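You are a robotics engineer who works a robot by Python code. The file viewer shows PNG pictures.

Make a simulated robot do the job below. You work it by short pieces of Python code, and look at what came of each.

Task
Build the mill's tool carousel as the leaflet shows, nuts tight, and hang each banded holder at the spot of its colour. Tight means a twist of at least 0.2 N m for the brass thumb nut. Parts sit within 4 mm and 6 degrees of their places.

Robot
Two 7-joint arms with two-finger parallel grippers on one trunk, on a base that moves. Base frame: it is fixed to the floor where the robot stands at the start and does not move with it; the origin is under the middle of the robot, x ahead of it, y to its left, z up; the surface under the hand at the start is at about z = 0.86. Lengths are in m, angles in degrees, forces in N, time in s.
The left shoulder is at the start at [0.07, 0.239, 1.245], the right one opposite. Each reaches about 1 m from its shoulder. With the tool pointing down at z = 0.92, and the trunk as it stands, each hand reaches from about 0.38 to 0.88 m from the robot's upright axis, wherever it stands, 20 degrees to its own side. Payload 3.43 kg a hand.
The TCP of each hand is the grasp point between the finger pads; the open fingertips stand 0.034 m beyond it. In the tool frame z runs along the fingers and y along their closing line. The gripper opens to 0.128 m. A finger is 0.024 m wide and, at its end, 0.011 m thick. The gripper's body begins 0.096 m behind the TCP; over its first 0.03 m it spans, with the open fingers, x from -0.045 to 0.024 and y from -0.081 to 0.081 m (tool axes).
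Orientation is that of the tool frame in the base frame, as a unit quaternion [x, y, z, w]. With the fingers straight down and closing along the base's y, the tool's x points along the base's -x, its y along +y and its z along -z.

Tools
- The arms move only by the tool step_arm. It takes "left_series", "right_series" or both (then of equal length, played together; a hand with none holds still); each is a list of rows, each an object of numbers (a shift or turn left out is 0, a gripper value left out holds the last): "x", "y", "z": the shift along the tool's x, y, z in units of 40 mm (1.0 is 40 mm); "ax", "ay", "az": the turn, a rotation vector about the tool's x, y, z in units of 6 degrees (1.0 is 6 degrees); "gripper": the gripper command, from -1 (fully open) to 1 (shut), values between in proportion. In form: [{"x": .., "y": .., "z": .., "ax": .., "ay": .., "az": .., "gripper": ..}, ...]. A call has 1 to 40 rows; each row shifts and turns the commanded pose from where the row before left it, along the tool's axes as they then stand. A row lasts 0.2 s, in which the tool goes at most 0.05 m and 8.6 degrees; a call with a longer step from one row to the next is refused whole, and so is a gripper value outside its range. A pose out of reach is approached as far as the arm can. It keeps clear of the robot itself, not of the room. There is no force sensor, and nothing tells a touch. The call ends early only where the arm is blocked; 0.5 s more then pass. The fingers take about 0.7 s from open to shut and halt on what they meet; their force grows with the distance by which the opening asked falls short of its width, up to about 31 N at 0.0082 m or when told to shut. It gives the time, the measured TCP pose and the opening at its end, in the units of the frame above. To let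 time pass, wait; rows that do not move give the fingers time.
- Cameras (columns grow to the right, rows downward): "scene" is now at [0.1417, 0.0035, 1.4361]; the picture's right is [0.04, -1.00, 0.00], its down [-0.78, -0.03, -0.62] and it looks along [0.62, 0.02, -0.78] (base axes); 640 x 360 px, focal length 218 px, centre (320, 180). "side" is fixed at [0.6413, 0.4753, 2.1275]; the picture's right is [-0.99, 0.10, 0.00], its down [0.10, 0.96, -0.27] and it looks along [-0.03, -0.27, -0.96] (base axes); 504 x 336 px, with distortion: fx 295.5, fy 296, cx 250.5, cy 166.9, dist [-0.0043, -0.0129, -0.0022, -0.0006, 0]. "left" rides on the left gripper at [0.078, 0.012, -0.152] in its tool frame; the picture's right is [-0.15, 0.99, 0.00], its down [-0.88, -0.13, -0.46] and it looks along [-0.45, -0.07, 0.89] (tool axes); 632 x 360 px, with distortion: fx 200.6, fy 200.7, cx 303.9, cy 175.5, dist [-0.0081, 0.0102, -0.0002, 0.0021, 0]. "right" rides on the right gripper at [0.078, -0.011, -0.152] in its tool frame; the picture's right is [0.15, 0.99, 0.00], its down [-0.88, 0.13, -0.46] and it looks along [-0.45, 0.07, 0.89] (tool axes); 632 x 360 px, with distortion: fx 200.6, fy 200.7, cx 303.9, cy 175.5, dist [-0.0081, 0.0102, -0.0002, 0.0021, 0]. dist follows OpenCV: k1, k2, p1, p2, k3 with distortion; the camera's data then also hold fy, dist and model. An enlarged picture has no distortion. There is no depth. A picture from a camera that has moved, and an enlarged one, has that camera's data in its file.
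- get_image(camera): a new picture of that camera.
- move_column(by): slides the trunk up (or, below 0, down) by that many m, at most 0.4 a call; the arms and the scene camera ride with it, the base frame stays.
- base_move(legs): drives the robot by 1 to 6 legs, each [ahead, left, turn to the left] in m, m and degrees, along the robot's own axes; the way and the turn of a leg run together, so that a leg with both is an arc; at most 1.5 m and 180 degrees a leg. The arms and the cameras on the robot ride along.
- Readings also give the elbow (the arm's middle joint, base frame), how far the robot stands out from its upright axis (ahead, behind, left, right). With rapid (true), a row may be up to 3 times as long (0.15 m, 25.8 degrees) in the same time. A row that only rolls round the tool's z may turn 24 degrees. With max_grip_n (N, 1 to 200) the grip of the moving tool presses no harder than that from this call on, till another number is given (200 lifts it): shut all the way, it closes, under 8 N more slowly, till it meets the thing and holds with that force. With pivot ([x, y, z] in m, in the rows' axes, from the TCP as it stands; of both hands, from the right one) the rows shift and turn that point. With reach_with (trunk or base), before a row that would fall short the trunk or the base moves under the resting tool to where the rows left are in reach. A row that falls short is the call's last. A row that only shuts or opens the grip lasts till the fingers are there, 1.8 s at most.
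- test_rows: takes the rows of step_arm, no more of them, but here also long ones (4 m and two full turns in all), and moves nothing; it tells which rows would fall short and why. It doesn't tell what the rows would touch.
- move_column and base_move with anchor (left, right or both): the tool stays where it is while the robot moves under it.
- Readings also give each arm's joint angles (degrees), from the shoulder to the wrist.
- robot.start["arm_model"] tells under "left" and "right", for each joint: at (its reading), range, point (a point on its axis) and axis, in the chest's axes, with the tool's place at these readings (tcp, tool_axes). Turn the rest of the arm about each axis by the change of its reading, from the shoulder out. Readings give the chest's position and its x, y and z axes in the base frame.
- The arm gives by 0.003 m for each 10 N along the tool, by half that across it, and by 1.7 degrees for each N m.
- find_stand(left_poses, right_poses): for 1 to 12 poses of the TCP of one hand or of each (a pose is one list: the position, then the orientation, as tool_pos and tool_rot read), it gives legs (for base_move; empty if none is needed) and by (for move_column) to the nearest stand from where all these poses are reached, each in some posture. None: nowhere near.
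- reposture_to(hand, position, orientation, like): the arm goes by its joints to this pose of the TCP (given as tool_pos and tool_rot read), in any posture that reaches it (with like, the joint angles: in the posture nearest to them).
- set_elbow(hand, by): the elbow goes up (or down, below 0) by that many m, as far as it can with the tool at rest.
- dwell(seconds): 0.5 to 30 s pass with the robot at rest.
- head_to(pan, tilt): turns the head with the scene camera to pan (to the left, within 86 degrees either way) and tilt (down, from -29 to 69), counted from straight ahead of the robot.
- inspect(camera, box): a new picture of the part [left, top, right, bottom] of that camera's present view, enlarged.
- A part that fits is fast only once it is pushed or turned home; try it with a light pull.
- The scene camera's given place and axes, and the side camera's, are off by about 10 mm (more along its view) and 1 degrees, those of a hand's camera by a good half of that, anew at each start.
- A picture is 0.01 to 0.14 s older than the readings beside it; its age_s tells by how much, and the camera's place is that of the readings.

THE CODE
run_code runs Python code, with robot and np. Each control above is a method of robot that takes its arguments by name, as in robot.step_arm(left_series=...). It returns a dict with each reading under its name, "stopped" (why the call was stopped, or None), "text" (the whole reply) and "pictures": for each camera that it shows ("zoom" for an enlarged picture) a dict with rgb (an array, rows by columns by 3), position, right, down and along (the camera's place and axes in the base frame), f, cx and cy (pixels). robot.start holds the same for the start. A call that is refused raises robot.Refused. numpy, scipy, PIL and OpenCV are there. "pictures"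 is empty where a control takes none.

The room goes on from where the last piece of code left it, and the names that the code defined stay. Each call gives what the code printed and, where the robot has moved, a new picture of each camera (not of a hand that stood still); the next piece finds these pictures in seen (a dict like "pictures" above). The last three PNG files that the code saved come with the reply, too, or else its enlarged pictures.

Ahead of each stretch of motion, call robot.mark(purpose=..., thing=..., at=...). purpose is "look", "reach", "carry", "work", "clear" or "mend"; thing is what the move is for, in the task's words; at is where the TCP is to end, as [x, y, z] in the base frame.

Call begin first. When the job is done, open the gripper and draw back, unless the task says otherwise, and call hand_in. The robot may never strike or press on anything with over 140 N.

Request:
begin()

```text
The code runs in /workdir/runs/start0.
clock: 0.0
left_tool_pos: [0.5113, 0.2136, 1.2772]
left_tool_rot: [0.0, 1.0, -0.001, -0.001]
left_gripper_width: 0.1278
left_joint angles: [107.6, 40.4, -69.7, 106.9, 114.0, -115.1, 74.3]
left_elbow: [0.3955, 0.4943, 1.3605]
right_tool_pos: [0.4956, -0.1632, 1.1852]
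right_tool_rot: [0.0, 1.0, -0.001, -0.001]
right_gripper_width: 0.128
right_joint angles: [96.4, 36.8, -68.2, 116.9, -73.2, 110.1, -95.9]
right_elbow: [0.4288, -0.4729, 1.2992]
trunk travel left (down, up): [-0.725, 0.215]
robot x, y, heading: [0.0015, -0.0, -0.2]
stands out: [0.561, 0.299, 0.574, 0.551]
chest position: [0.0045, 0.0002, 1.2443]
chest axes: [[1.0, 0.0, -0.0041], [0.0, 1.0, -0.0002], [0.0041, 0.0002, 1.0]]
head pan, tilt: [2.2, 51.3]
at 0 s; pictures: scene, right, left, side
```

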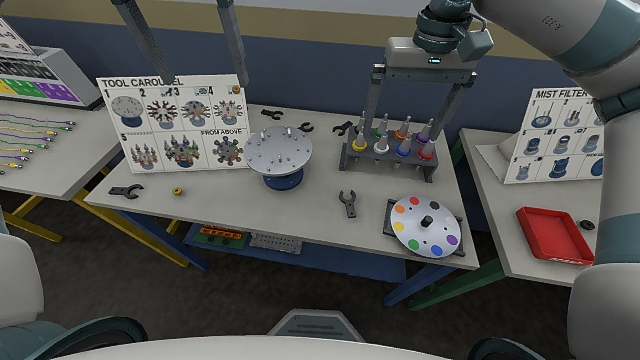

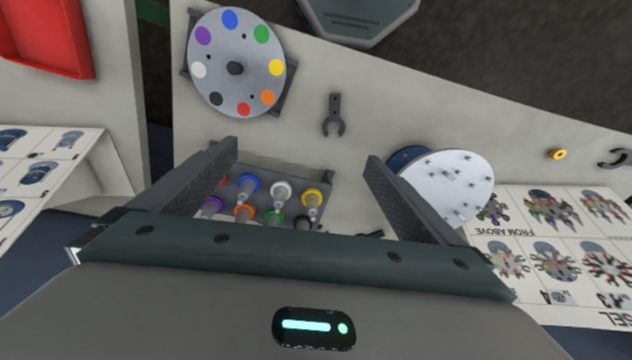

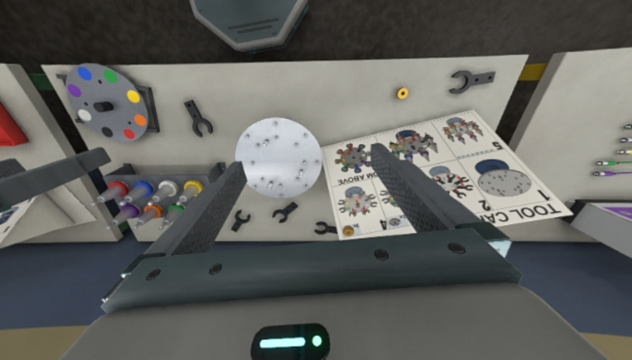

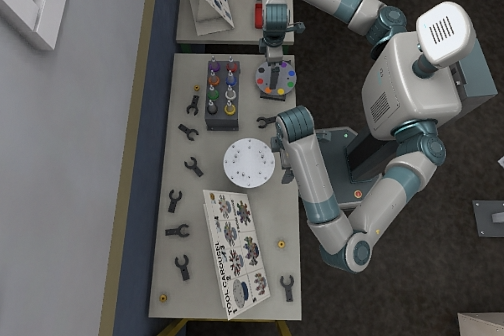

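```python
from PIL import Image
import cv2
print(robot.start.keys())
r=robot.inspect(camera="scene", box=[90,70,260,180])
z=r['pictures']['zoom']; print(z['rgb'].shape, {k:v for k,v in z.items() if k!='rgb'})
Image.fromarray(z['rgb']).save('leaf.png')
r=robot.inspect(camera="side", box=[190,180,290,325])
z=r['pictures']['zoom']; print(z['rgb'].shape)
Image.fromarray(np.rot90(z['rgb'],-1)).save('leaf2.png')
r=robot.inspect(camera="left", box=[320,105,580,245])
z=r['pictures']['zoom']; print(z['rgb'].shape)
Image.fromarray(np.rot90(z['rgb'],2)).save('leaf3.png')
```

```text
dict_keys(['stopped', 'text', 'clock', 'left_tool_pos', 'left_tool_rot', 'left_gripper_width', 'left_joint angles', 'left_elbow', 'right_tool_pos', 'right_tool_rot', 'right_gripper_width', 'right_joint angles', 'right_elbow', 'trunk travel left (down, up)', 'robot x, y, heading', 'stands out', 'chest position', 'chest axes', 'head pan, tilt', 'pictures', 'arm_model'])
(360, 640, 3) {'position': array([0.1417, 0.0035, 1.4361]), 'right': array([ 0.038 , -0.9993,  0.    ]), 'down': array([-0.7826, -0.0297, -0.6219]), 'along': array([ 0.6214,  0.0236, -0.7831]), 'f': 715.0, 'cx': 794.5, 'cy': 360.0, 'age_s': 0.033}
(332, 504, 3)
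(357, 632, 3)
at 0 s; pictures: leaf.png, leaf2.png, leaf3.png
```

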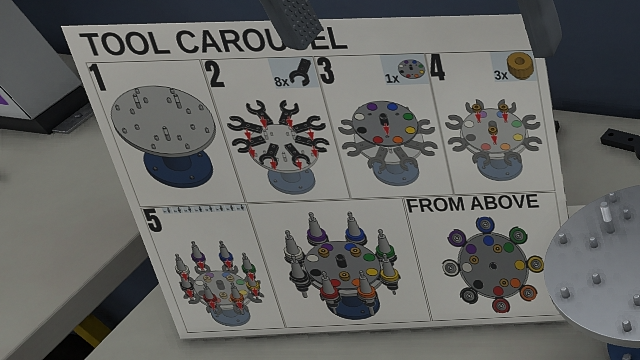

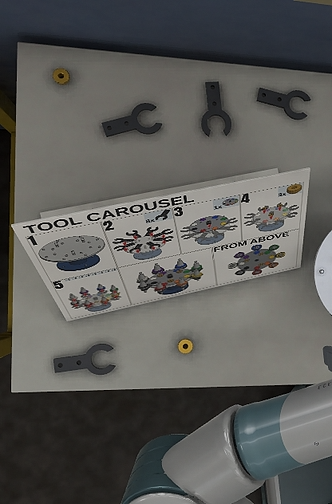

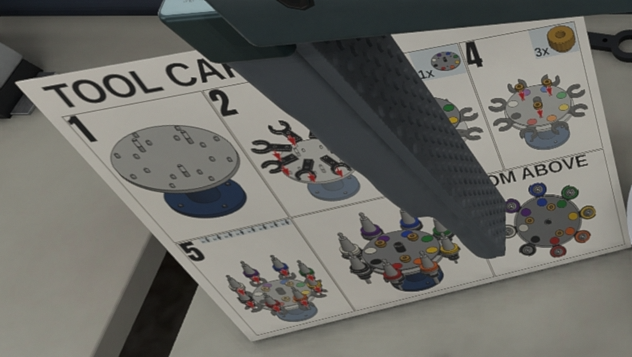

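```python
def zoom(cam, box, name=None, rot=0):
    r=robot.inspect(camera=cam, box=box)
    z=r['pictures']['zoom']
    if name: Image.fromarray(np.ascontiguousarray(np.rot90(z['rgb'],rot))).save(name)
    return z
def up(a,s=2): return cv2.resize(a,None,fx=s,fy=s,interpolation=cv2.INTER_CUBIC)
ims=[]
for box in ([100,86,190,132],[160,86,250,132],[112,128,202,174],[165,124,255,170]):
    ims.append(zoom('scene',box)['rgb'])
Image.fromarray(up(ims[0])).save('a.png')
Image.fromarray(up(ims[1])).save('b.png')
Image.fromarray(up(np.vstack(ims[2:]))).save('c.png')
print(robot.start['arm_model'])
```

```text
{'left': {'at': [107.63, 40.43, -69.68, 106.86, 113.98, -115.13, 74.28], 'range': [[-66.0, 170.0], [-23.0, 147.0], [-147.0, 147.0], [2.0, 144.0], [-164.0, 164.0], [-115.0, 115.0], [-172.0, 172.0]], 'point': [[0.0649, 0.1631, 0.0007], [0.0649, 0.2392, 0.0007], [0.158, 0.3226, 0.0307], [0.3907, 0.4937, 0.1176], [0.4438, 0.4134, 0.1758], [0.4992, 0.2139, 0.2735], [0.4996, 0.2139, 0.2185]], 'axis': [[0.0, -1.0, -0.0002], [-0.3067, -0.0002, 0.9518], [-0.7245, -0.6484, -0.2336], [0.502, -0.2642, -0.8236], [-0.2419, 0.8713, -0.4269], [-0.9627, -0.2705, -0.0066], [-0.007, 0.0006, 1.0]], 'slides': [False, False, False, False, False, False, False], 'tcp': [0.5009, 0.2138, 0.0375], 'tool_axes': [[-1.0, 0.0005, -0.007], [0.0006, 1.0, -0.0005], [0.007, -0.0006, -1.0]]}, 'right': {'at': [96.39, 36.81, -68.2, 116.95, -73.16, 110.09, -95.9], 'range': [[-66.0, 170.0], [-23.0, 147.0], [-147.0, 147.0], [2.0, 144.0], [-164.0, 164.0], [-115.0, 115.0], [-172.0, 172.0]], 'point': [[0.0649, -0.1635, 0.0006], [0.0649, -0.2396, 0.0006], [0.1671, -0.3166, 0.0125], [0.4222, -0.4721, 0.0543], [0.463, -0.3779, 0.1004], [0.4845, -0.1641, 0.1793], [0.4849, -0.1641, 0.1243]], 'axis': [[0.0, -1.0, -0.0002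], [0.1154, 0.0002, -0.9933], [0.7953, -0.5992, 0.0923], [-0.3281, -0.2975, 0.8966], [0.094, 0.9341, 0.3443], [-0.9947, 0.1026, -0.007], [0.007, 0.0001, -1.0]], 'slides': [False, False, False, False, False, False, False], 'tcp': [0.4862, -0.164, -0.0567], 'tool_axes': [[-1.0, -0.0002, -0.007], [-0.0002, 1.0, 0.0001], [0.007, 0.0001, -1.0]]}}
at 0 s; pictures: a.png, b.png, c.png
```

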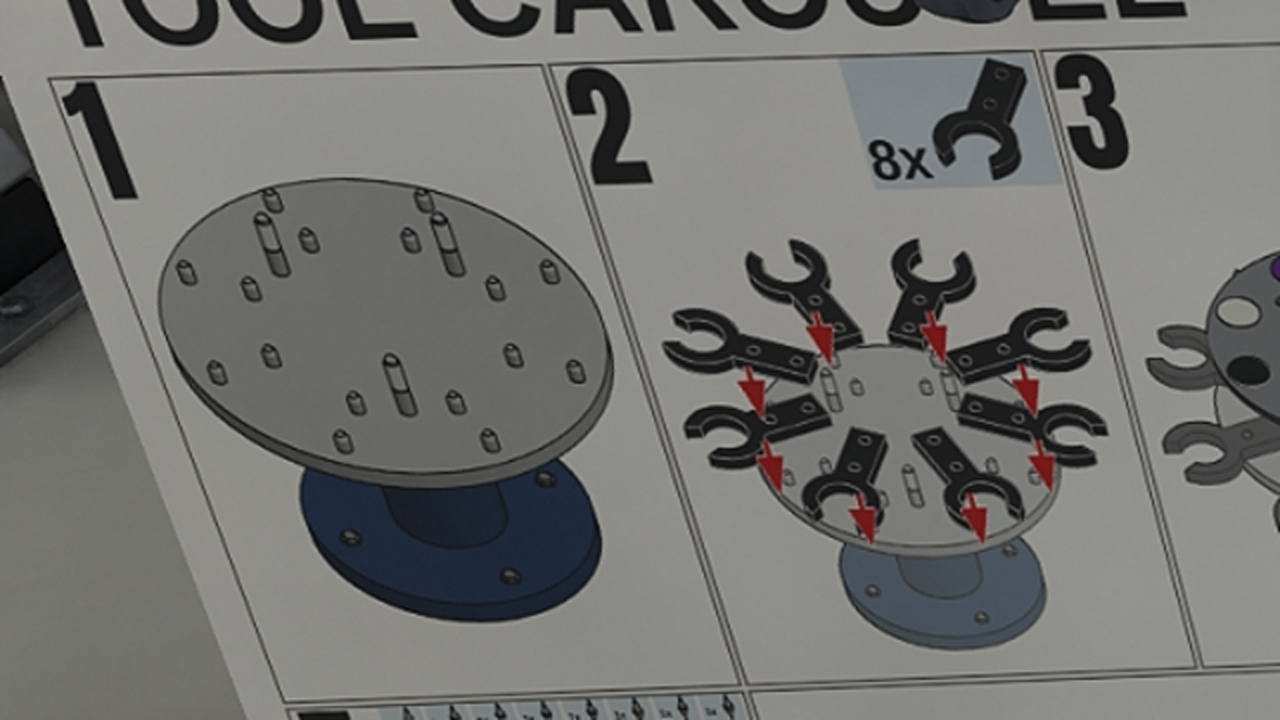

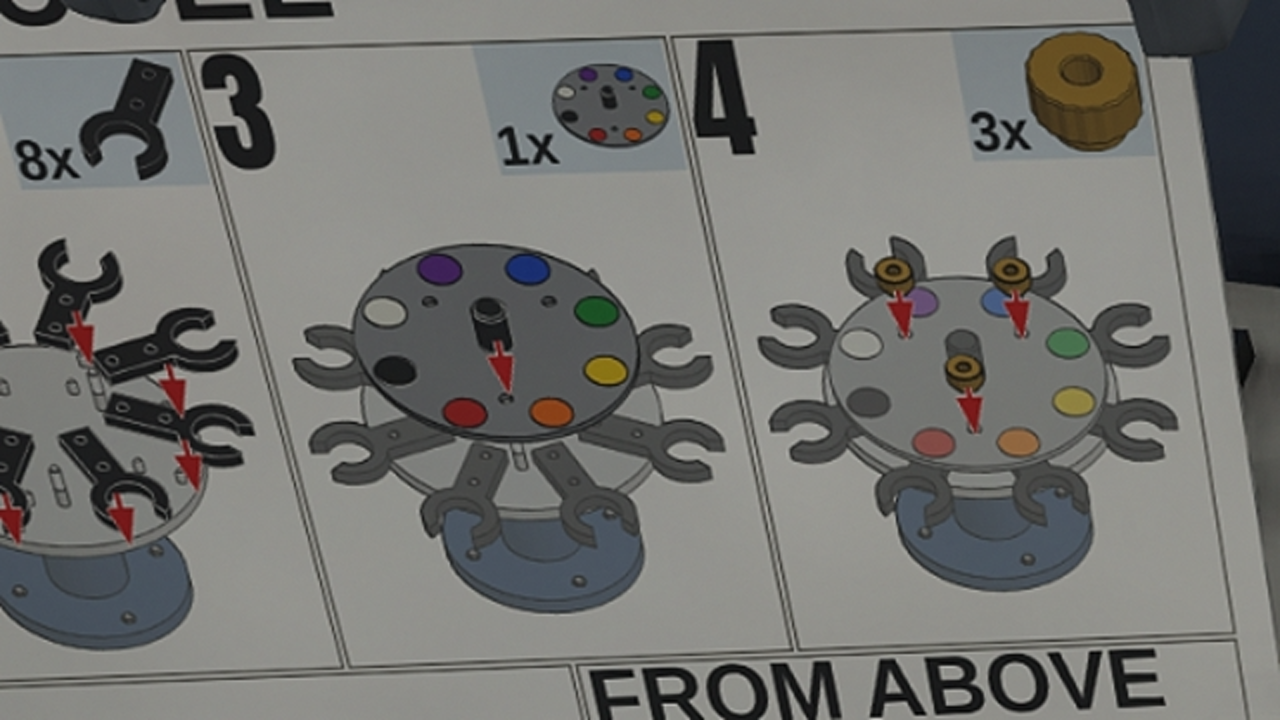

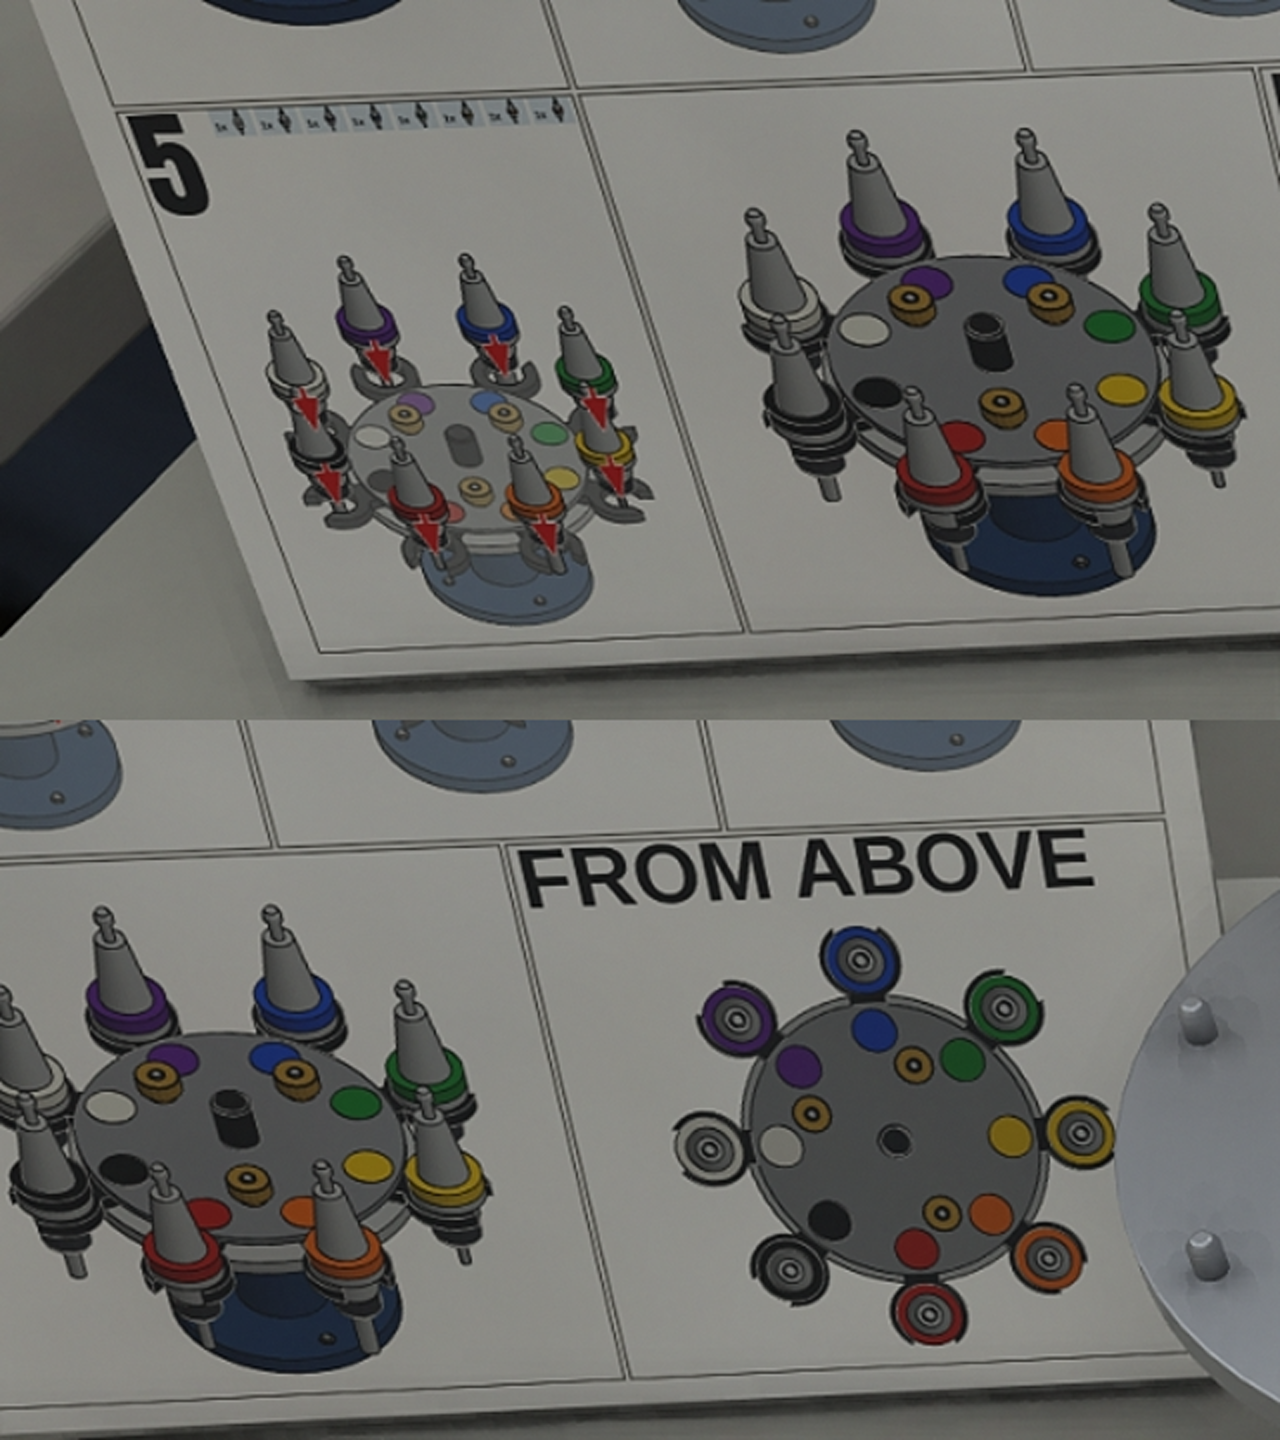

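```python
Z={}
Z['s_disc']=zoom('scene',[225,115,335,195])
Z['s_rack']=zoom('scene',[325,100,455,185])
Z['s_cov']=zoom('scene',[335,180,475,265])
Image.fromarray(up(Z['s_disc']['rgb'])).save('a.png')
Image.fromarray(up(Z['s_rack']['rgb'])).save('b.png')
Image.fromarray(up(Z['s_cov']['rgb'])).save('c.png')
```

```text
at 0 s; pictures: a.png, b.png, c.png
```

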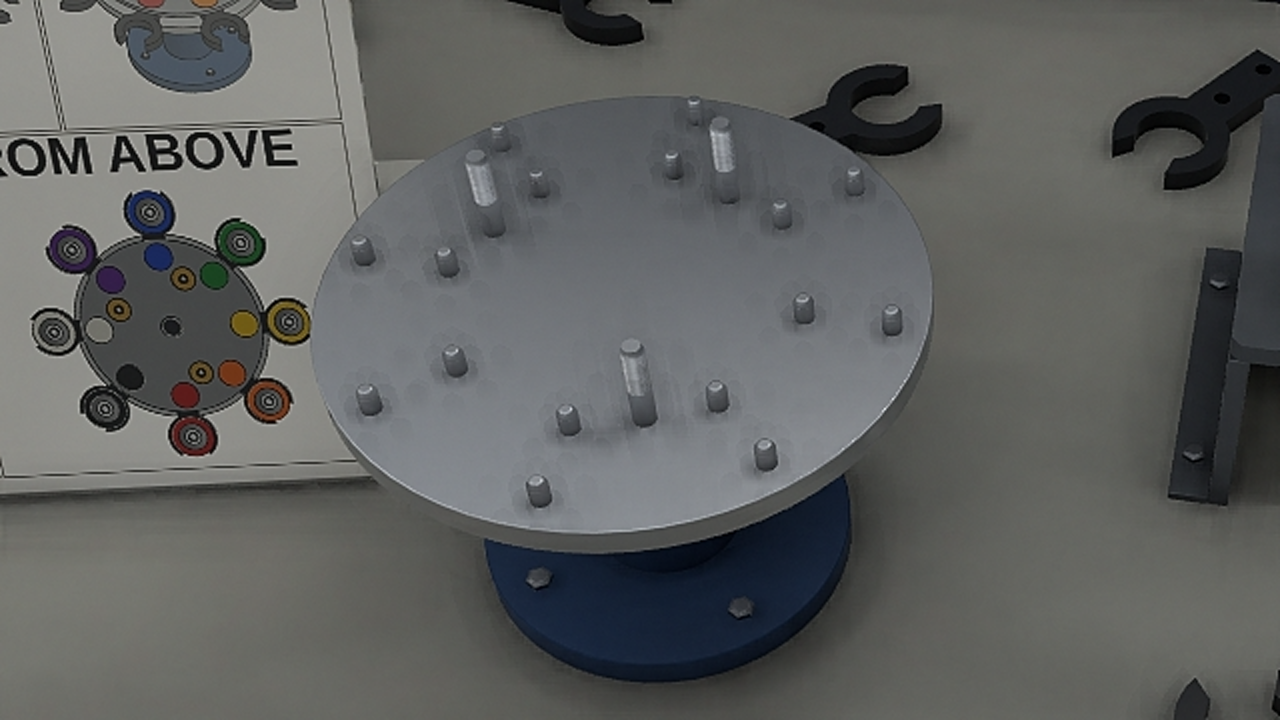

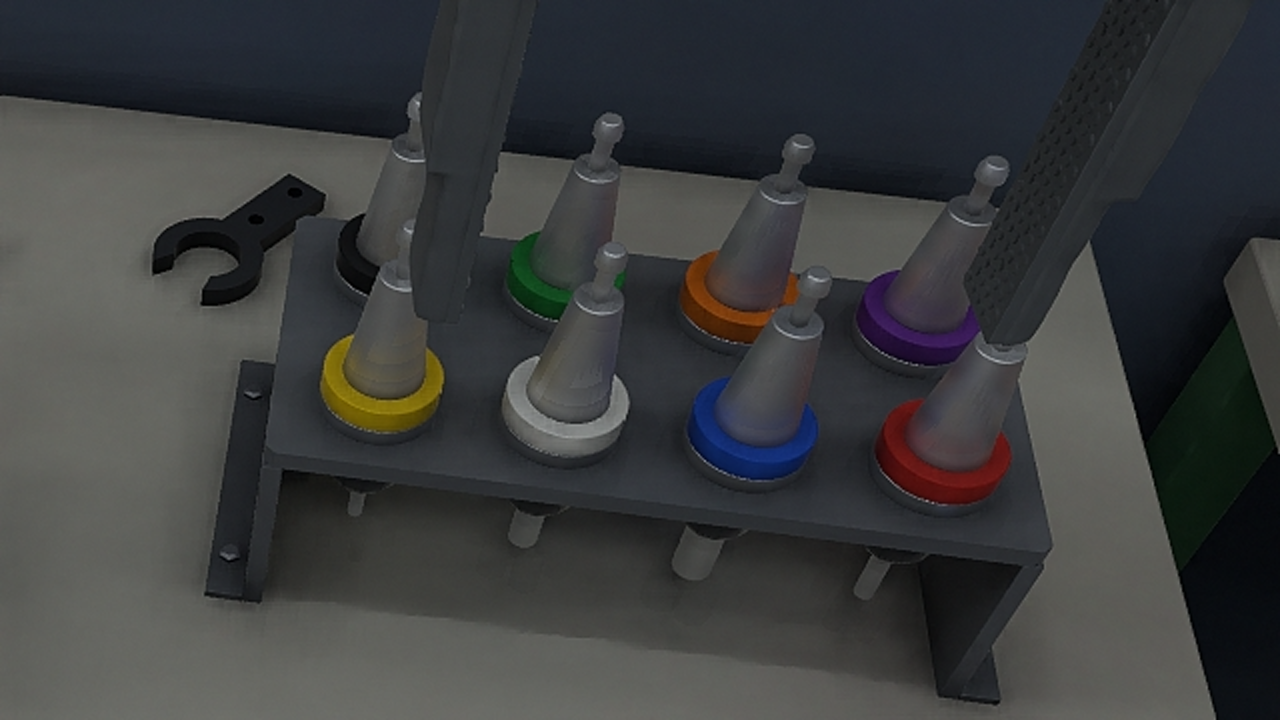

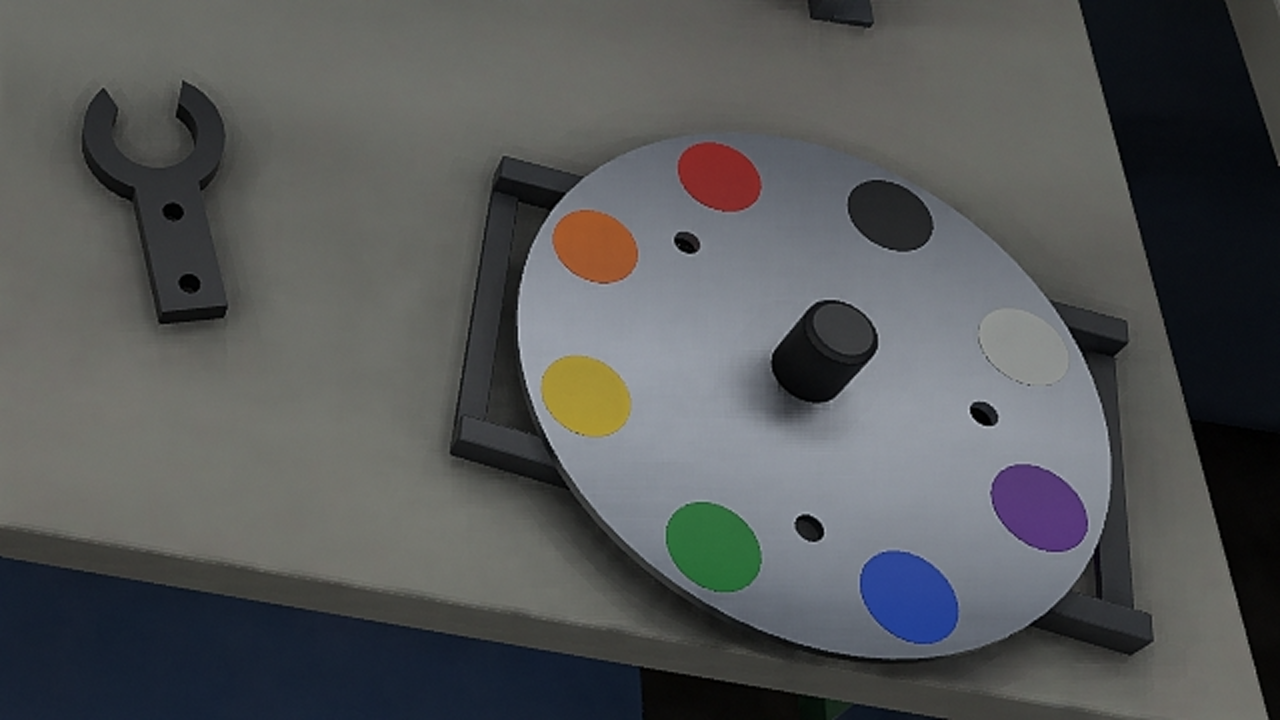

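```python
Z['d_1']=zoom('side',[165,50,305,143])
Z['d_2']=zoom('side',[160,125,286,209])
Z['d_3']=zoom('side',[140,185,320,325])
Image.fromarray(up(Z['d_1']['rgb'],2.5)).save('a.png')
Image.fromarray(up(Z['d_2']['rgb'],2.5)).save('b.png')
Image.fromarray(up(Z['d_3']['rgb'],2.5)).save('c.png')
for k in ['d_1','d_2','d_3']: print({a:b for a,b in Z[k].items() if a!='rgb'},Z[k]['rgb'].shape)
for c,p in robot.start['pictures'].items(): print(c,{a:b for a,b in p.items() if a!='rgb'})
```

```text
{'position': array([0.6413, 0.4753, 2.1275]), 'right': array([-0.9947,  0.1025,  0.    ]), 'down': array([ 0.0987,  0.9577, -0.2704]), 'along': array([-0.0277, -0.269 , -0.9627]), 'f': 1056.7, 'cx': 307.3, 'cy': 416.6, 'age_s': 0.031} (332, 504, 3)
{'position': array([0.6413, 0.4753, 2.1275]), 'right': array([-0.9947,  0.1025,  0.    ]), 'down': array([ 0.0987,  0.9577, -0.2704]), 'along': array([-0.0277, -0.269 , -0.9627]), 'f': 1167.7, 'cx': 360.7, 'cy': 165.1, 'age_s': 0.031} (332, 504, 3)
{'position': array([0.6413, 0.4753, 2.1275]), 'right': array([-0.9947,  0.1025,  0.    ]), 'down': array([ 0.0987,  0.9577, -0.2704]), 'along': array([-0.0277, -0.269 , -0.9627]), 'f': 695.1, 'cx': 300.4, 'cy': -42.5, 'age_s': 0.031} (332, 504, 3)
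scene {'position': array([0.1417, 0.0035, 1.4361]), 'right': array([ 0.038 , -0.9993,  0.    ]), 'down': array([-0.7826, -0.0297, -0.6219]), 'along': array([ 0.6214,  0.0236, -0.7831]), 'f': 218.5, 'cx': 320.0, 'cy': 180.0, 'age_s': 0.033}
right {'position': array([ 0.4183, -0.1757,  1.3349]), 'right': array([-0.147 ,  0.9891,  0.0013]), 'down': array([0.8818, 0.1304, 0.4532]), 'along': array([ 0.4481,  0.0677, -0.8914]), 'f': 200.6, 'cx': 303.9, 'cy': 175.5, 'fy': 200.7, 'dist': array([-0.0081,  0.0102, -0.0002,  0.0021,  0.    ]), 'model': 'radial', 'age_s': 0.022}
left {'position': array([0.4347, 0.2253, 1.4283]), 'right': array([ 0.1473,  0.989 , -0.0013]), 'down': array([ 0.8808, -0.1306,  0.4551]), 'along': array([ 0.4499, -0.0682, -0.8905]), 'f': 200.6, 'cx': 303.9, 'cy': 175.5, 'fy': 200.7, 'dist': array([-0.0081,  0.0102, -0.0002,  0.0021,  0.    ]), 'model': 'radial', 'age_s': 0.047}
side {'position': array([0.6413, 0.4753, 2.1275]), 'right': array([-0.9947,  0.1025,  0.    ]), 'down': array([ 0.0987,  0.9577, -0.2704]), 'along': array([-0.0277, -0.269 , -0.9627]), 'f': 295.5, 'cx': 250.5, 'cy': 166.9, 'fy': 296.0, 'dist': array([-0.0043, -0.0129, -0.0022, -0.0006,  0.    ]), 'model': 'radial', 'age_s': 0.031}
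at 0 s; pictures: a.png, b.png, c.png
```

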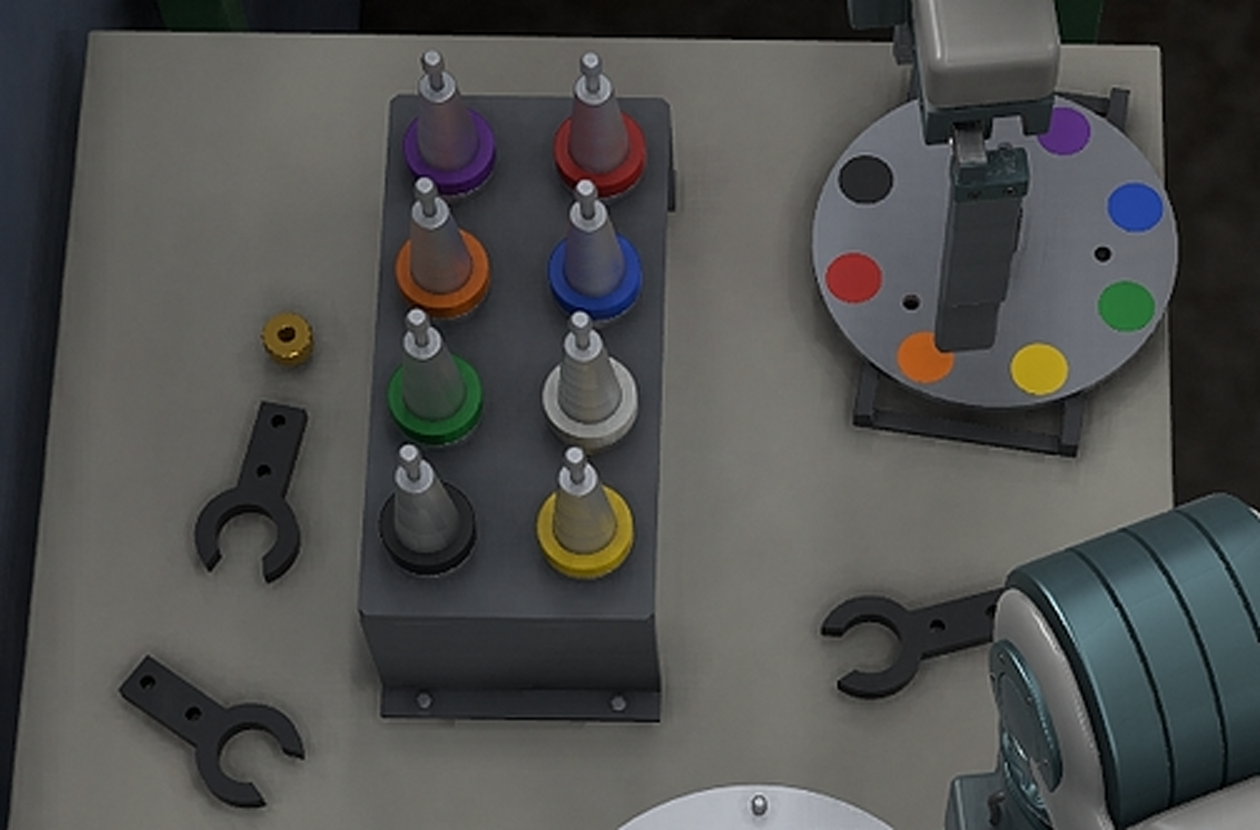

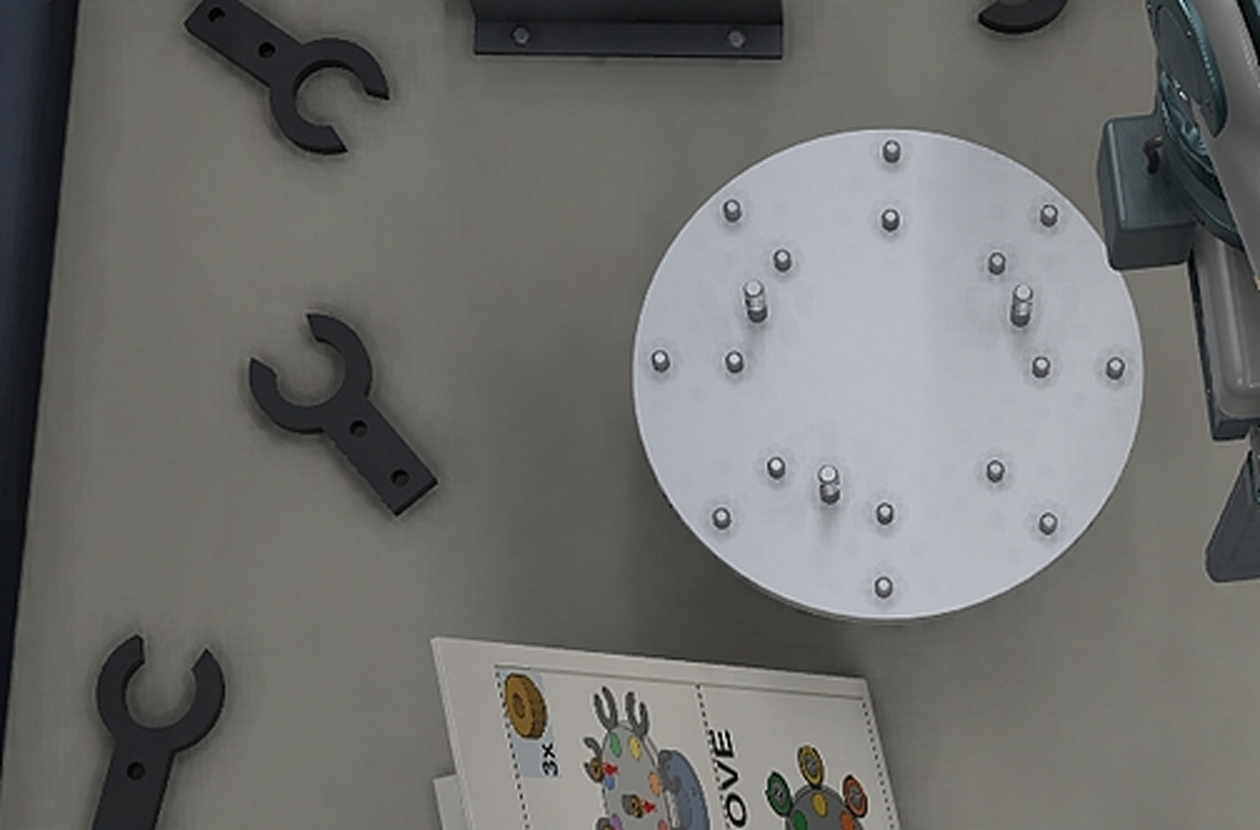

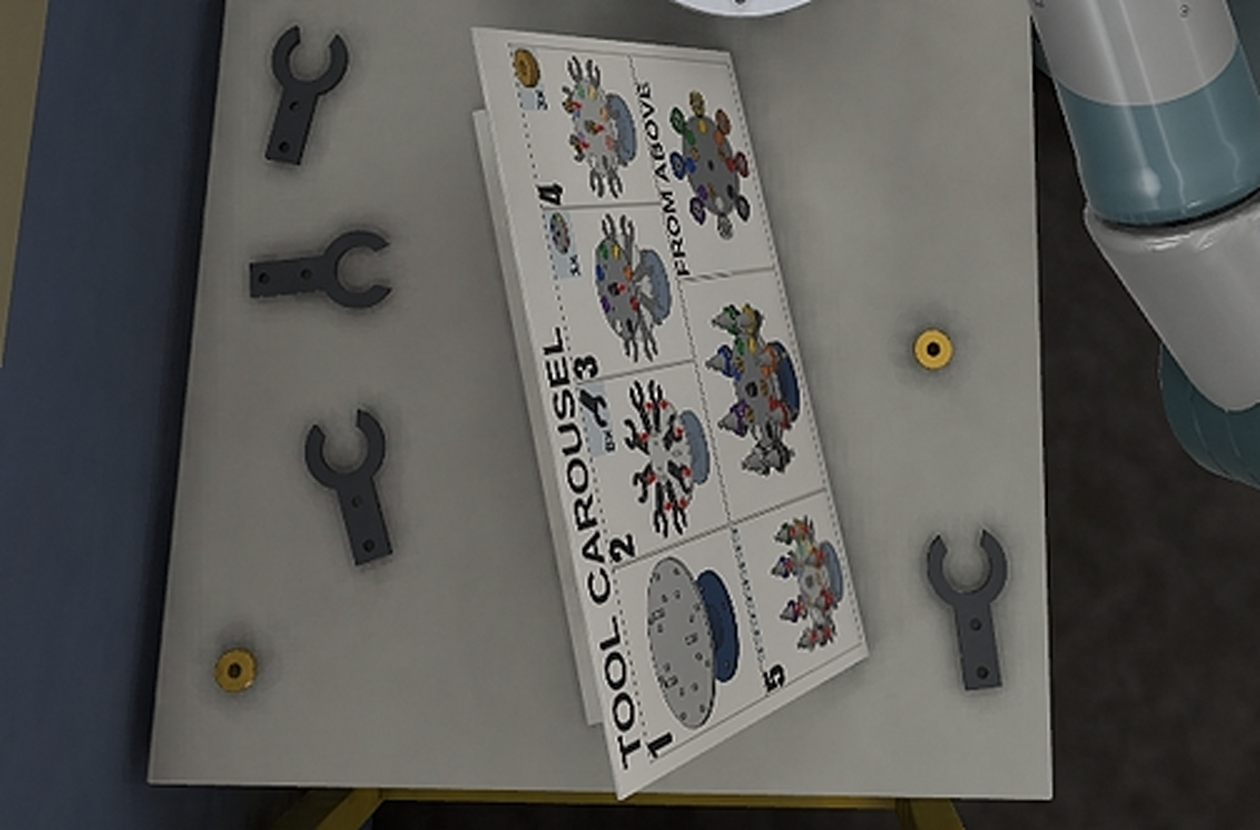

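```python
Z['l_disc']=zoom('left',[200,112,358,202])
Z['r_disc']=zoom('right',[365,138,523,228])
Z['r_cov']=zoom('right',[155,0,385,135])
Image.fromarray(up(Z['l_disc']['rgb'])).save('a.png')
Image.fromarray(up(Z['r_disc']['rgb'])).save('b.png')
Image.fromarray(up(Z['r_cov']['rgb'])).save('c.png')
for k in ['l_disc','r_disc','r_cov']: print({a:b for a,b in Z[k].items() if a!='rgb'},Z[k]['rgb'].shape)
print(robot.start['text'])
import os; print(os.getcwd(), os.listdir('.'))
```

```text
{'position': array([0.4347, 0.2253, 1.4283]), 'right': array([ 0.1473,  0.989 , -0.0013]), 'down': array([ 0.8808, -0.1306,  0.4551]), 'along': array([ 0.4499, -0.0682, -0.8905]), 'f': 793.9, 'cx': 415.6, 'cy': 252.1, 'age_s': 0.047} (357, 632, 3)
{'position': array([ 0.4183, -0.1757,  1.3349]), 'right': array([-0.147 ,  0.9891,  0.0013]), 'down': array([0.8818, 0.1304, 0.4532]), 'along': array([ 0.4481,  0.0677, -0.8914]), 'f': 797.6, 'cx': -236.2, 'cy': 148.7, 'age_s': 0.022} (357, 632, 3)
{'position': array([ 0.4183, -0.1757,  1.3349]), 'right': array([-0.147 ,  0.9891,  0.0013]), 'down': array([0.8818, 0.1304, 0.4532]), 'along': array([ 0.4481,  0.0677, -0.8914]), 'f': 530.9, 'cx': 406.9, 'cy': 464.4, 'age_s': 0.022} (357, 632, 3)
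clock: 0.0
left_tool_pos: [0.5113, 0.2136, 1.2772]
left_tool_rot: [0.0, 1.0, -0.001, -0.001]
left_gripper_width: 0.1278
left_joint angles: [107.6, 40.4, -69.7, 106.9, 114.0, -115.1, 74.3]
left_elbow: [0.3955, 0.4943, 1.3605]
right_tool_pos: [0.4956, -0.1632, 1.1852]
right_tool_rot: [0.0, 1.0, -0.001, -0.001]
right_gripper_width: 0.128
right_joint angles: [96.4, 36.8, -68.2, 116.9, -73.2, 110.1, -95.9]
right_elbow: [0.4288, -0.4729, 1.2992]
trunk travel left (down, up): [-0.725, 0.215]
robot x, y, heading: [0.0015, -0.0, -0.2]
stands out: [0.561, 0.299, 0.574, 0.551]
chest position: [0.0045, 0.0002, 1.2443]
chest axes: [[1.0, 0.0, -0.0041], [0.0, 1.0, -0.0002], [0.0041, 0.0002, 1.0]]
head pan, tilt: [2.2, 51.3]
/workdir/runs/start0 ['leaf2.png', 'now.json', '.link', 'leaf.png', '.new', 'a.png', '.mark', 'c.png', '.shown', 'printed.txt', 'leaf3.png', 'pics', 'b.png']
at 0 s; pictures: a.png, b.png, c.png
```

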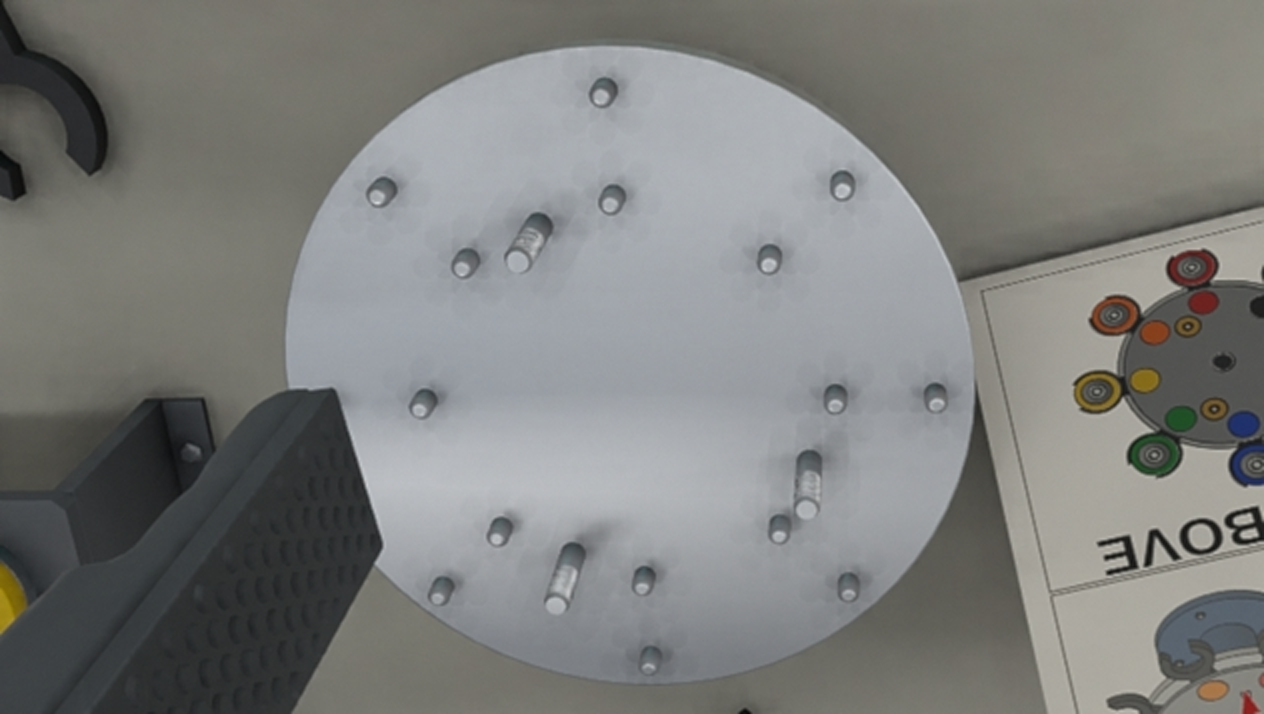

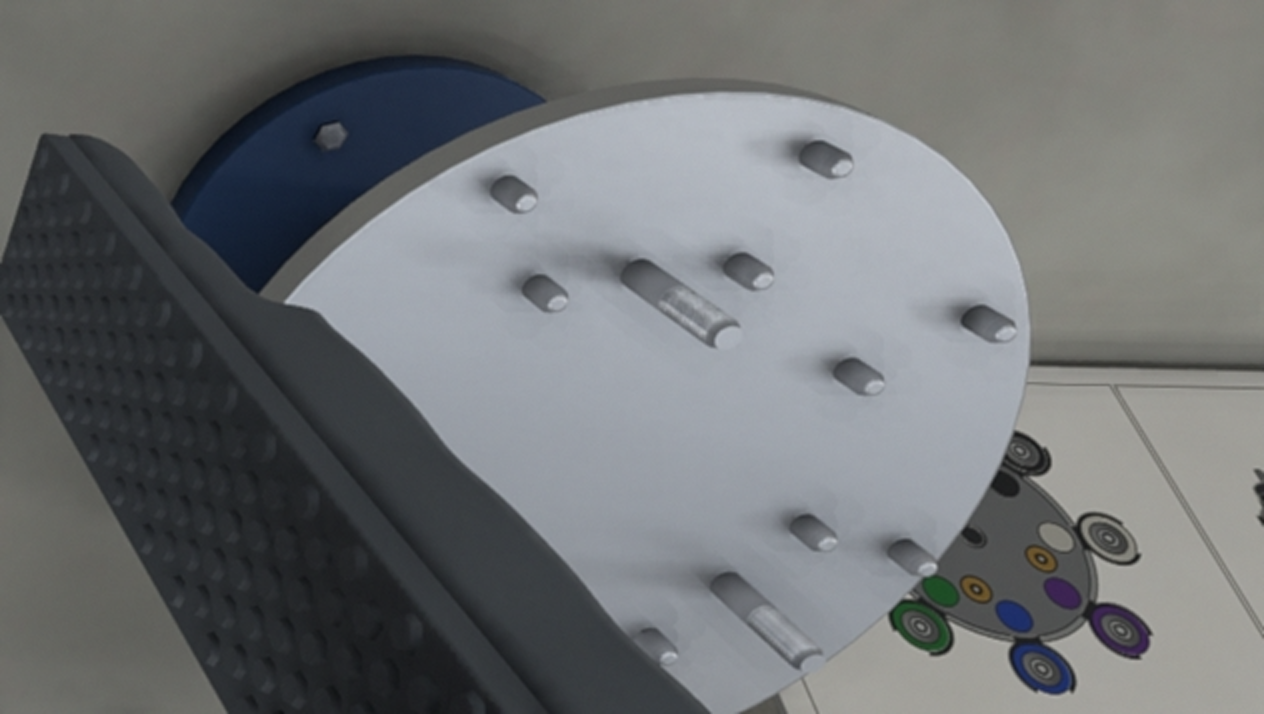

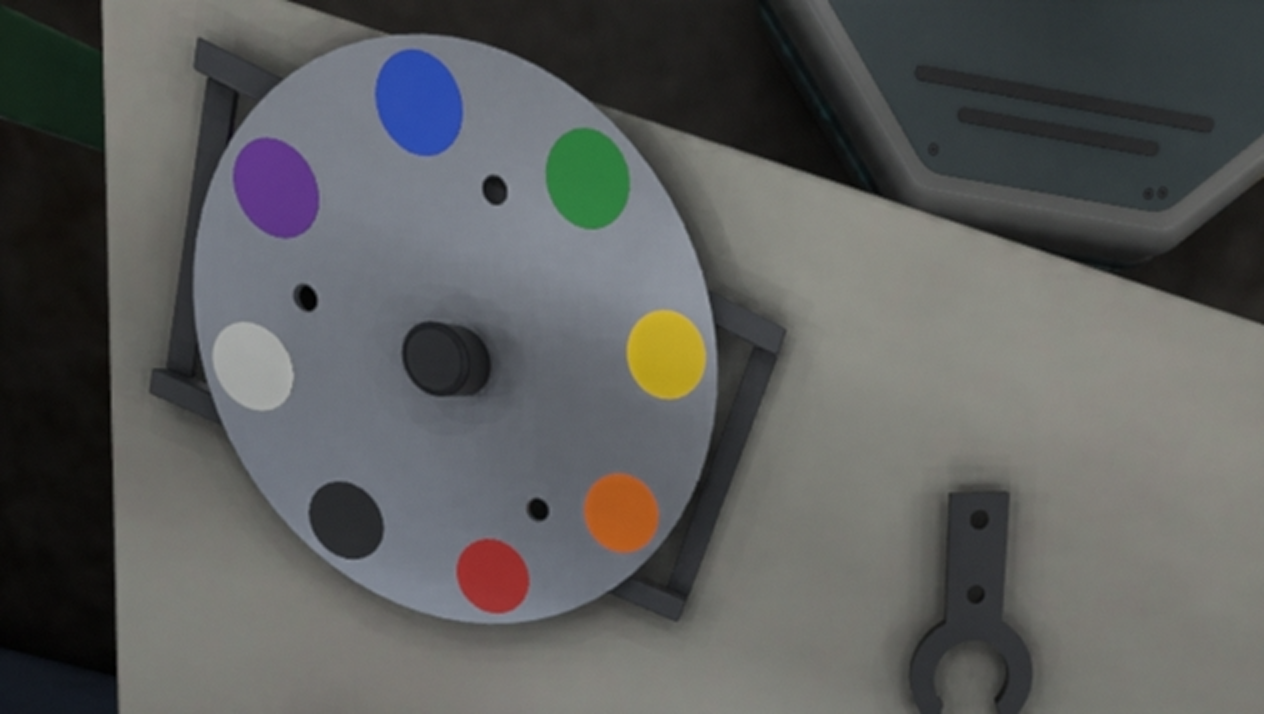

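```python
from scipy.spatial.transform import Rotation as Rot
from scipy.optimize import least_squares
np.set_printoptions(precision=4,suppress=True,linewidth=160)
CAL={c:np.zeros(6) for c in ['scene','side','left','right']}
def campose(v,cal=None):
    c=(CAL if cal is None else cal)[v['cam']]
    R=np.array([v['right'],v['down'],v['along']]).T
    U,_,Vt=np.linalg.svd(R); R=U@Vt
    p=np.array(v['position'])+R@c[3:]
    R=R@Rot.from_rotvec(c[:3]).as_matrix()
    if 'adj' in v:
        a=v['adj']; p=p+a[3:]; R=Rot.from_rotvec(a[:3]).as_matrix()@R
    return R,p
def proj(v,P,cal=None):
    R,p=campose(v,cal); q=(np.asarray(P,float)-p)@R
    return np.stack([v['f']*q[...,0]/q[...,2]+v['cx'],v['f']*q[...,1]/q[...,2]+v['cy']],-1)
def ray(v,uv,cal=None):
    R,p=campose(v,cal); uv=np.asarray(uv,float)
    d=np.stack([(uv[...,0]-v['cx'])/v['f'],(uv[...,1]-v['cy'])/v['f'],np.ones(uv.shape[:-1])],-1)@R.T
    return p,d/np.linalg.norm(d,axis=-1,keepdims=True)
def onz(v,uv,z,cal=None):
    p,d=ray(v,uv,cal); return p+d*((z-p[2])/d[...,2])[...,None]
def tri(obs):
    A=np.zeros((3,3));b=np.zeros(3)
    for v,uv in obs:
        p,d=ray(v,uv);M=np.eye(3)-np.outer(d,d);A+=M;b+=M@p
    return np.linalg.solve(A,b)
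def zoom(cam, box, name=None):
    z=dict(robot.inspect(camera=cam, box=[int(round(b)) for b in box])['pictures']['zoom']); z['cam']=cam
    if name: Z[name]=z
    return z
for k,v in Z.items(): v['cam']={'s':'scene','d':'side','l':'left','r':'right'}[k[0]]
OBS=[]
def add(view,s,d):
    for n,uv in d.items(): OBS.append((view,n,np.array(uv,float)/s))
add('s_disc',2,dict(o0=(694,101),i0=(672,156),o1=(498,128),i1=(538,174),o2=(360,241),i2=(445,252),o3=(366,390),i3=(453,351),o4=(537,481),i4=(567,410),o5=(765,444),i5=(716,386),o6=(892,310),i6=(804,299),o7=(855,172),i7=(781,205),A=(720,123),B=(475,156),C=(631,346)))
add('l_disc',2,dict(o4=(601,97),i4=(610,204),o3=(843,190),i3=(770,264),o2=(936,403),i2=(835,403),o1=(849,593),i1=(779,534),o0=(649,666),i0=(643,586),o7=(438,597),i7=(498,537),i6=(421,409),o5=(378,197),i5=(463,268),A=(556,604),B=(806,509),C=(517,261)))
add('r_disc',2,dict(o5=(525,202),i5=(557,302),o4=(842,167),i4=(763,280),o3=(1006,332),i3=(875,386),o2=(927,566),i2=(827,542),C=(727,336),B=(811,662)))
add('d_2',2.5,dict(o6=(891,148),i6=(890,216),o5=(1049,212),i5=(997,260),o4=(1115,366),i4=(1041,364),o3=(1048,521),i3=(995,468),o2=(883,585),i2=(885,511),o1=(722,516),i1=(776,465),o0=(660,358),i0=(734,359),o7=(732,208),i7=(782,257),A=(753,288),B=(828,473),C=(1022,291)))
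add('s_cov',2,dict(hRO=(687,242),hPW=(984,413),hGB=(809,527),f0o=(173,211),f0i=(189,283),knob=(841,331)))
add('r_cov',2,dict(hRO=(538,509),hPW=(305,297),hGB=(495,190),f0o=(975,594),f0i=(979,519),knob=(433,358)))
add('d_1',2.5,dict(hRO=(911,302),hGB=(1102,254),f0o=(937,625),f1o=(264,470),f1i=(278,421),f2o=(193,713),f2i=(148,682),tP=(432,58),tR=(589,61),tO=(424,185),tB=(585,187),tG=(415,316),tW=(579,319),tK=(408,452),tY=(574,454)))
add('s_rack',2,dict(f1o=(256,219),f1i=(295,192),tG=(609,119),tO=(799,141),tP=(993,162),tW=(612,249),tB=(817,273)))
names=sorted(set(o[1] for o in OBS))
for n in names:
    ob=[(Z[o[0]],o[2]) for o in OBS if o[1]==n]
    if len(ob)>1:
        P=tri(ob); print(n,P,[np.round(proj(v,P)-uv,1) for v,uv in ob])
Z['l_L']=zoom('left',[385,55,535,125]); Z['l_far']=zoom('left',[210,180,368,260]); Z['l_R']=zoom('left',[50,55,230,150])
for k,n in zip(['l_L','l_far','l_R'],'abc'): Image.fromarray(up(Z[k]['rgb'])).save(n+'.png')
```

```text
A [0.6606 0.1115 1.0245] [array([ 6. , -1.9]), array([4.3, 1.1]), array([2.6, 1.4])]
B [0.6389 0.1885 1.0201] [array([7.2, 5.4]), array([ 2.6, -4.2]), array([ 4.4, 13.9]), array([1.9, 1. ])]
C [0.5543 0.1229 1.0199] [array([10.3,  5.9]), array([ 1.7, -4. ]), array([ 6.2, 16.2]), array([2.5, 2. ])]
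f0i [ 0.4625 -0.089   0.8666] [array([16.1, 10.7]), array([11.6, 10.9])]
f0o [ 0.4928 -0.0863  0.8688] [array([17.9,  7.6]), array([ 9.1, 11.2]), array([2.2, 2.6])]
f1i [ 0.7924 -0.1173  0.9882] [array([18. , 41.9]), array([ 54.8, -36.5])]
f1o [ 0.8024 -0.1038  0.967 ] [array([18.8, 41.3]), array([ 53.4, -35.8])]
hGB [ 0.3805 -0.2834  0.8821] [array([31.1,  3.6]), array([17.3, 16. ]), array([2.6, 3.6])]
hPW [ 0.4209 -0.3481  0.8827] [array([27.6,  3.9]), array([22.4, 11.4])]
hRO [ 0.4849 -0.2681  0.8769] [array([24.7,  4.2]), array([12.8, 12.1]), array([2.5, 3.8])]
i0 [0.6716 0.1326 1.0007] [array([ 5. , -1.3]), array([3.6, 1.2]), array([2.3, 1.1])]
i1 [0.6594 0.1773 1.001 ] [array([ 3.8, -0.5]), array([3.5, 1. ]), array([1.7, 0.2])]
i2 [0.6178 0.1997 0.9962] [array([6.2, 6.6]), array([ 1.9, -3.6]), array([ 4.1, 14.4]), array([1.8, 0.5])]
i3 [0.5722 0.1872 0.9966] [array([6.7, 6.8]), array([ 0.7, -4.3]), array([ 4.4, 15.8]), array([1.9, 0.9])]
i4 [0.5488 0.1461 0.9962] [array([8.6, 6.9]), array([ 1. , -4.2]), array([ 5.7, 16.1]), array([2. , 1.2])]
i5 [0.5615 0.1009 0.9956] [array([10.5,  6.5]), array([ 1.2, -3.3]), array([ 7.1, 15.5]), array([2.1, 2. ])]
i6 [0.6027 0.0799 1.0018] [array([ 6. , -2.3]), array([2.9, 1.3]), array([2.7, 2.2])]
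i7 [0.6481 0.0922 1.001 ] [array([ 5.8, -1.9]), array([3.6, 1.4]), array([2.7, 1.7])]
knob [ 0.4339 -0.2951  0.908 ] [array([26.5,  5.5]), array([21.2, 12.1])]
o0 [0.7011 0.1289 1.0008] [array([ 5.1, -0.9]), array([4.1, 1.6]), array([2.4, 0.9])]
o1 [0.6828 0.1957 1.0011] [array([ 3.6, -0.4]), array([3.7, 0.6]), array([ 1.4, -0. ])]
o2 [0.6216 0.2293 0.9965] [array([5.2, 6.8]), array([ 2. , -4.3]), array([ 3.2, 15.1]), array([1.8, 0.1])]
o3 [0.5538 0.2106 0.9968] [array([6.1, 7.4]), array([ 0.6, -5. ]), array([ 4.1, 16.8]), array([1.8, 0.5])]
o4 [0.5192 0.1498 0.9964] [array([8.8, 7.5]), array([ 0.7, -4.8]), array([ 5.9, 17.7]), array([1.9, 1. ])]
o5 [0.5379 0.0825 0.9955] [array([11.6,  6.9]), array([ 1. , -3.5]), array([ 8. , 16.4]), array([2.1, 2.1])]
o6 [0.6001 0.0517 1.0011] [array([ 5.7, -3.1]), array([2. , 3.6])]
o7 [0.6664 0.0687 1.0006] [array([ 5.9, -1.8]), array([4.2, 1.5]), array([2.7, 1.5])]
tB [ 0.6525 -0.2473  1.0323] [array([1.2, 7.7]), array([13. , -5.8])]
tG [ 0.7365 -0.188   1.0331] [array([1.4, 6.6]), array([ 9.9, -5.1])]
tO [ 0.7282 -0.2571  1.0317] [array([1.1, 7.3]), array([11.4, -5.5])]
tP [ 0.7203 -0.3264  1.0304] [array([0.7, 7.9]), array([13. , -5.7])]
tW [ 0.6607 -0.1779  1.0336] [array([1.5, 6.9]), array([11.1, -5.5])]
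at 0 s; pictures: a.png, b.png, c.png
```

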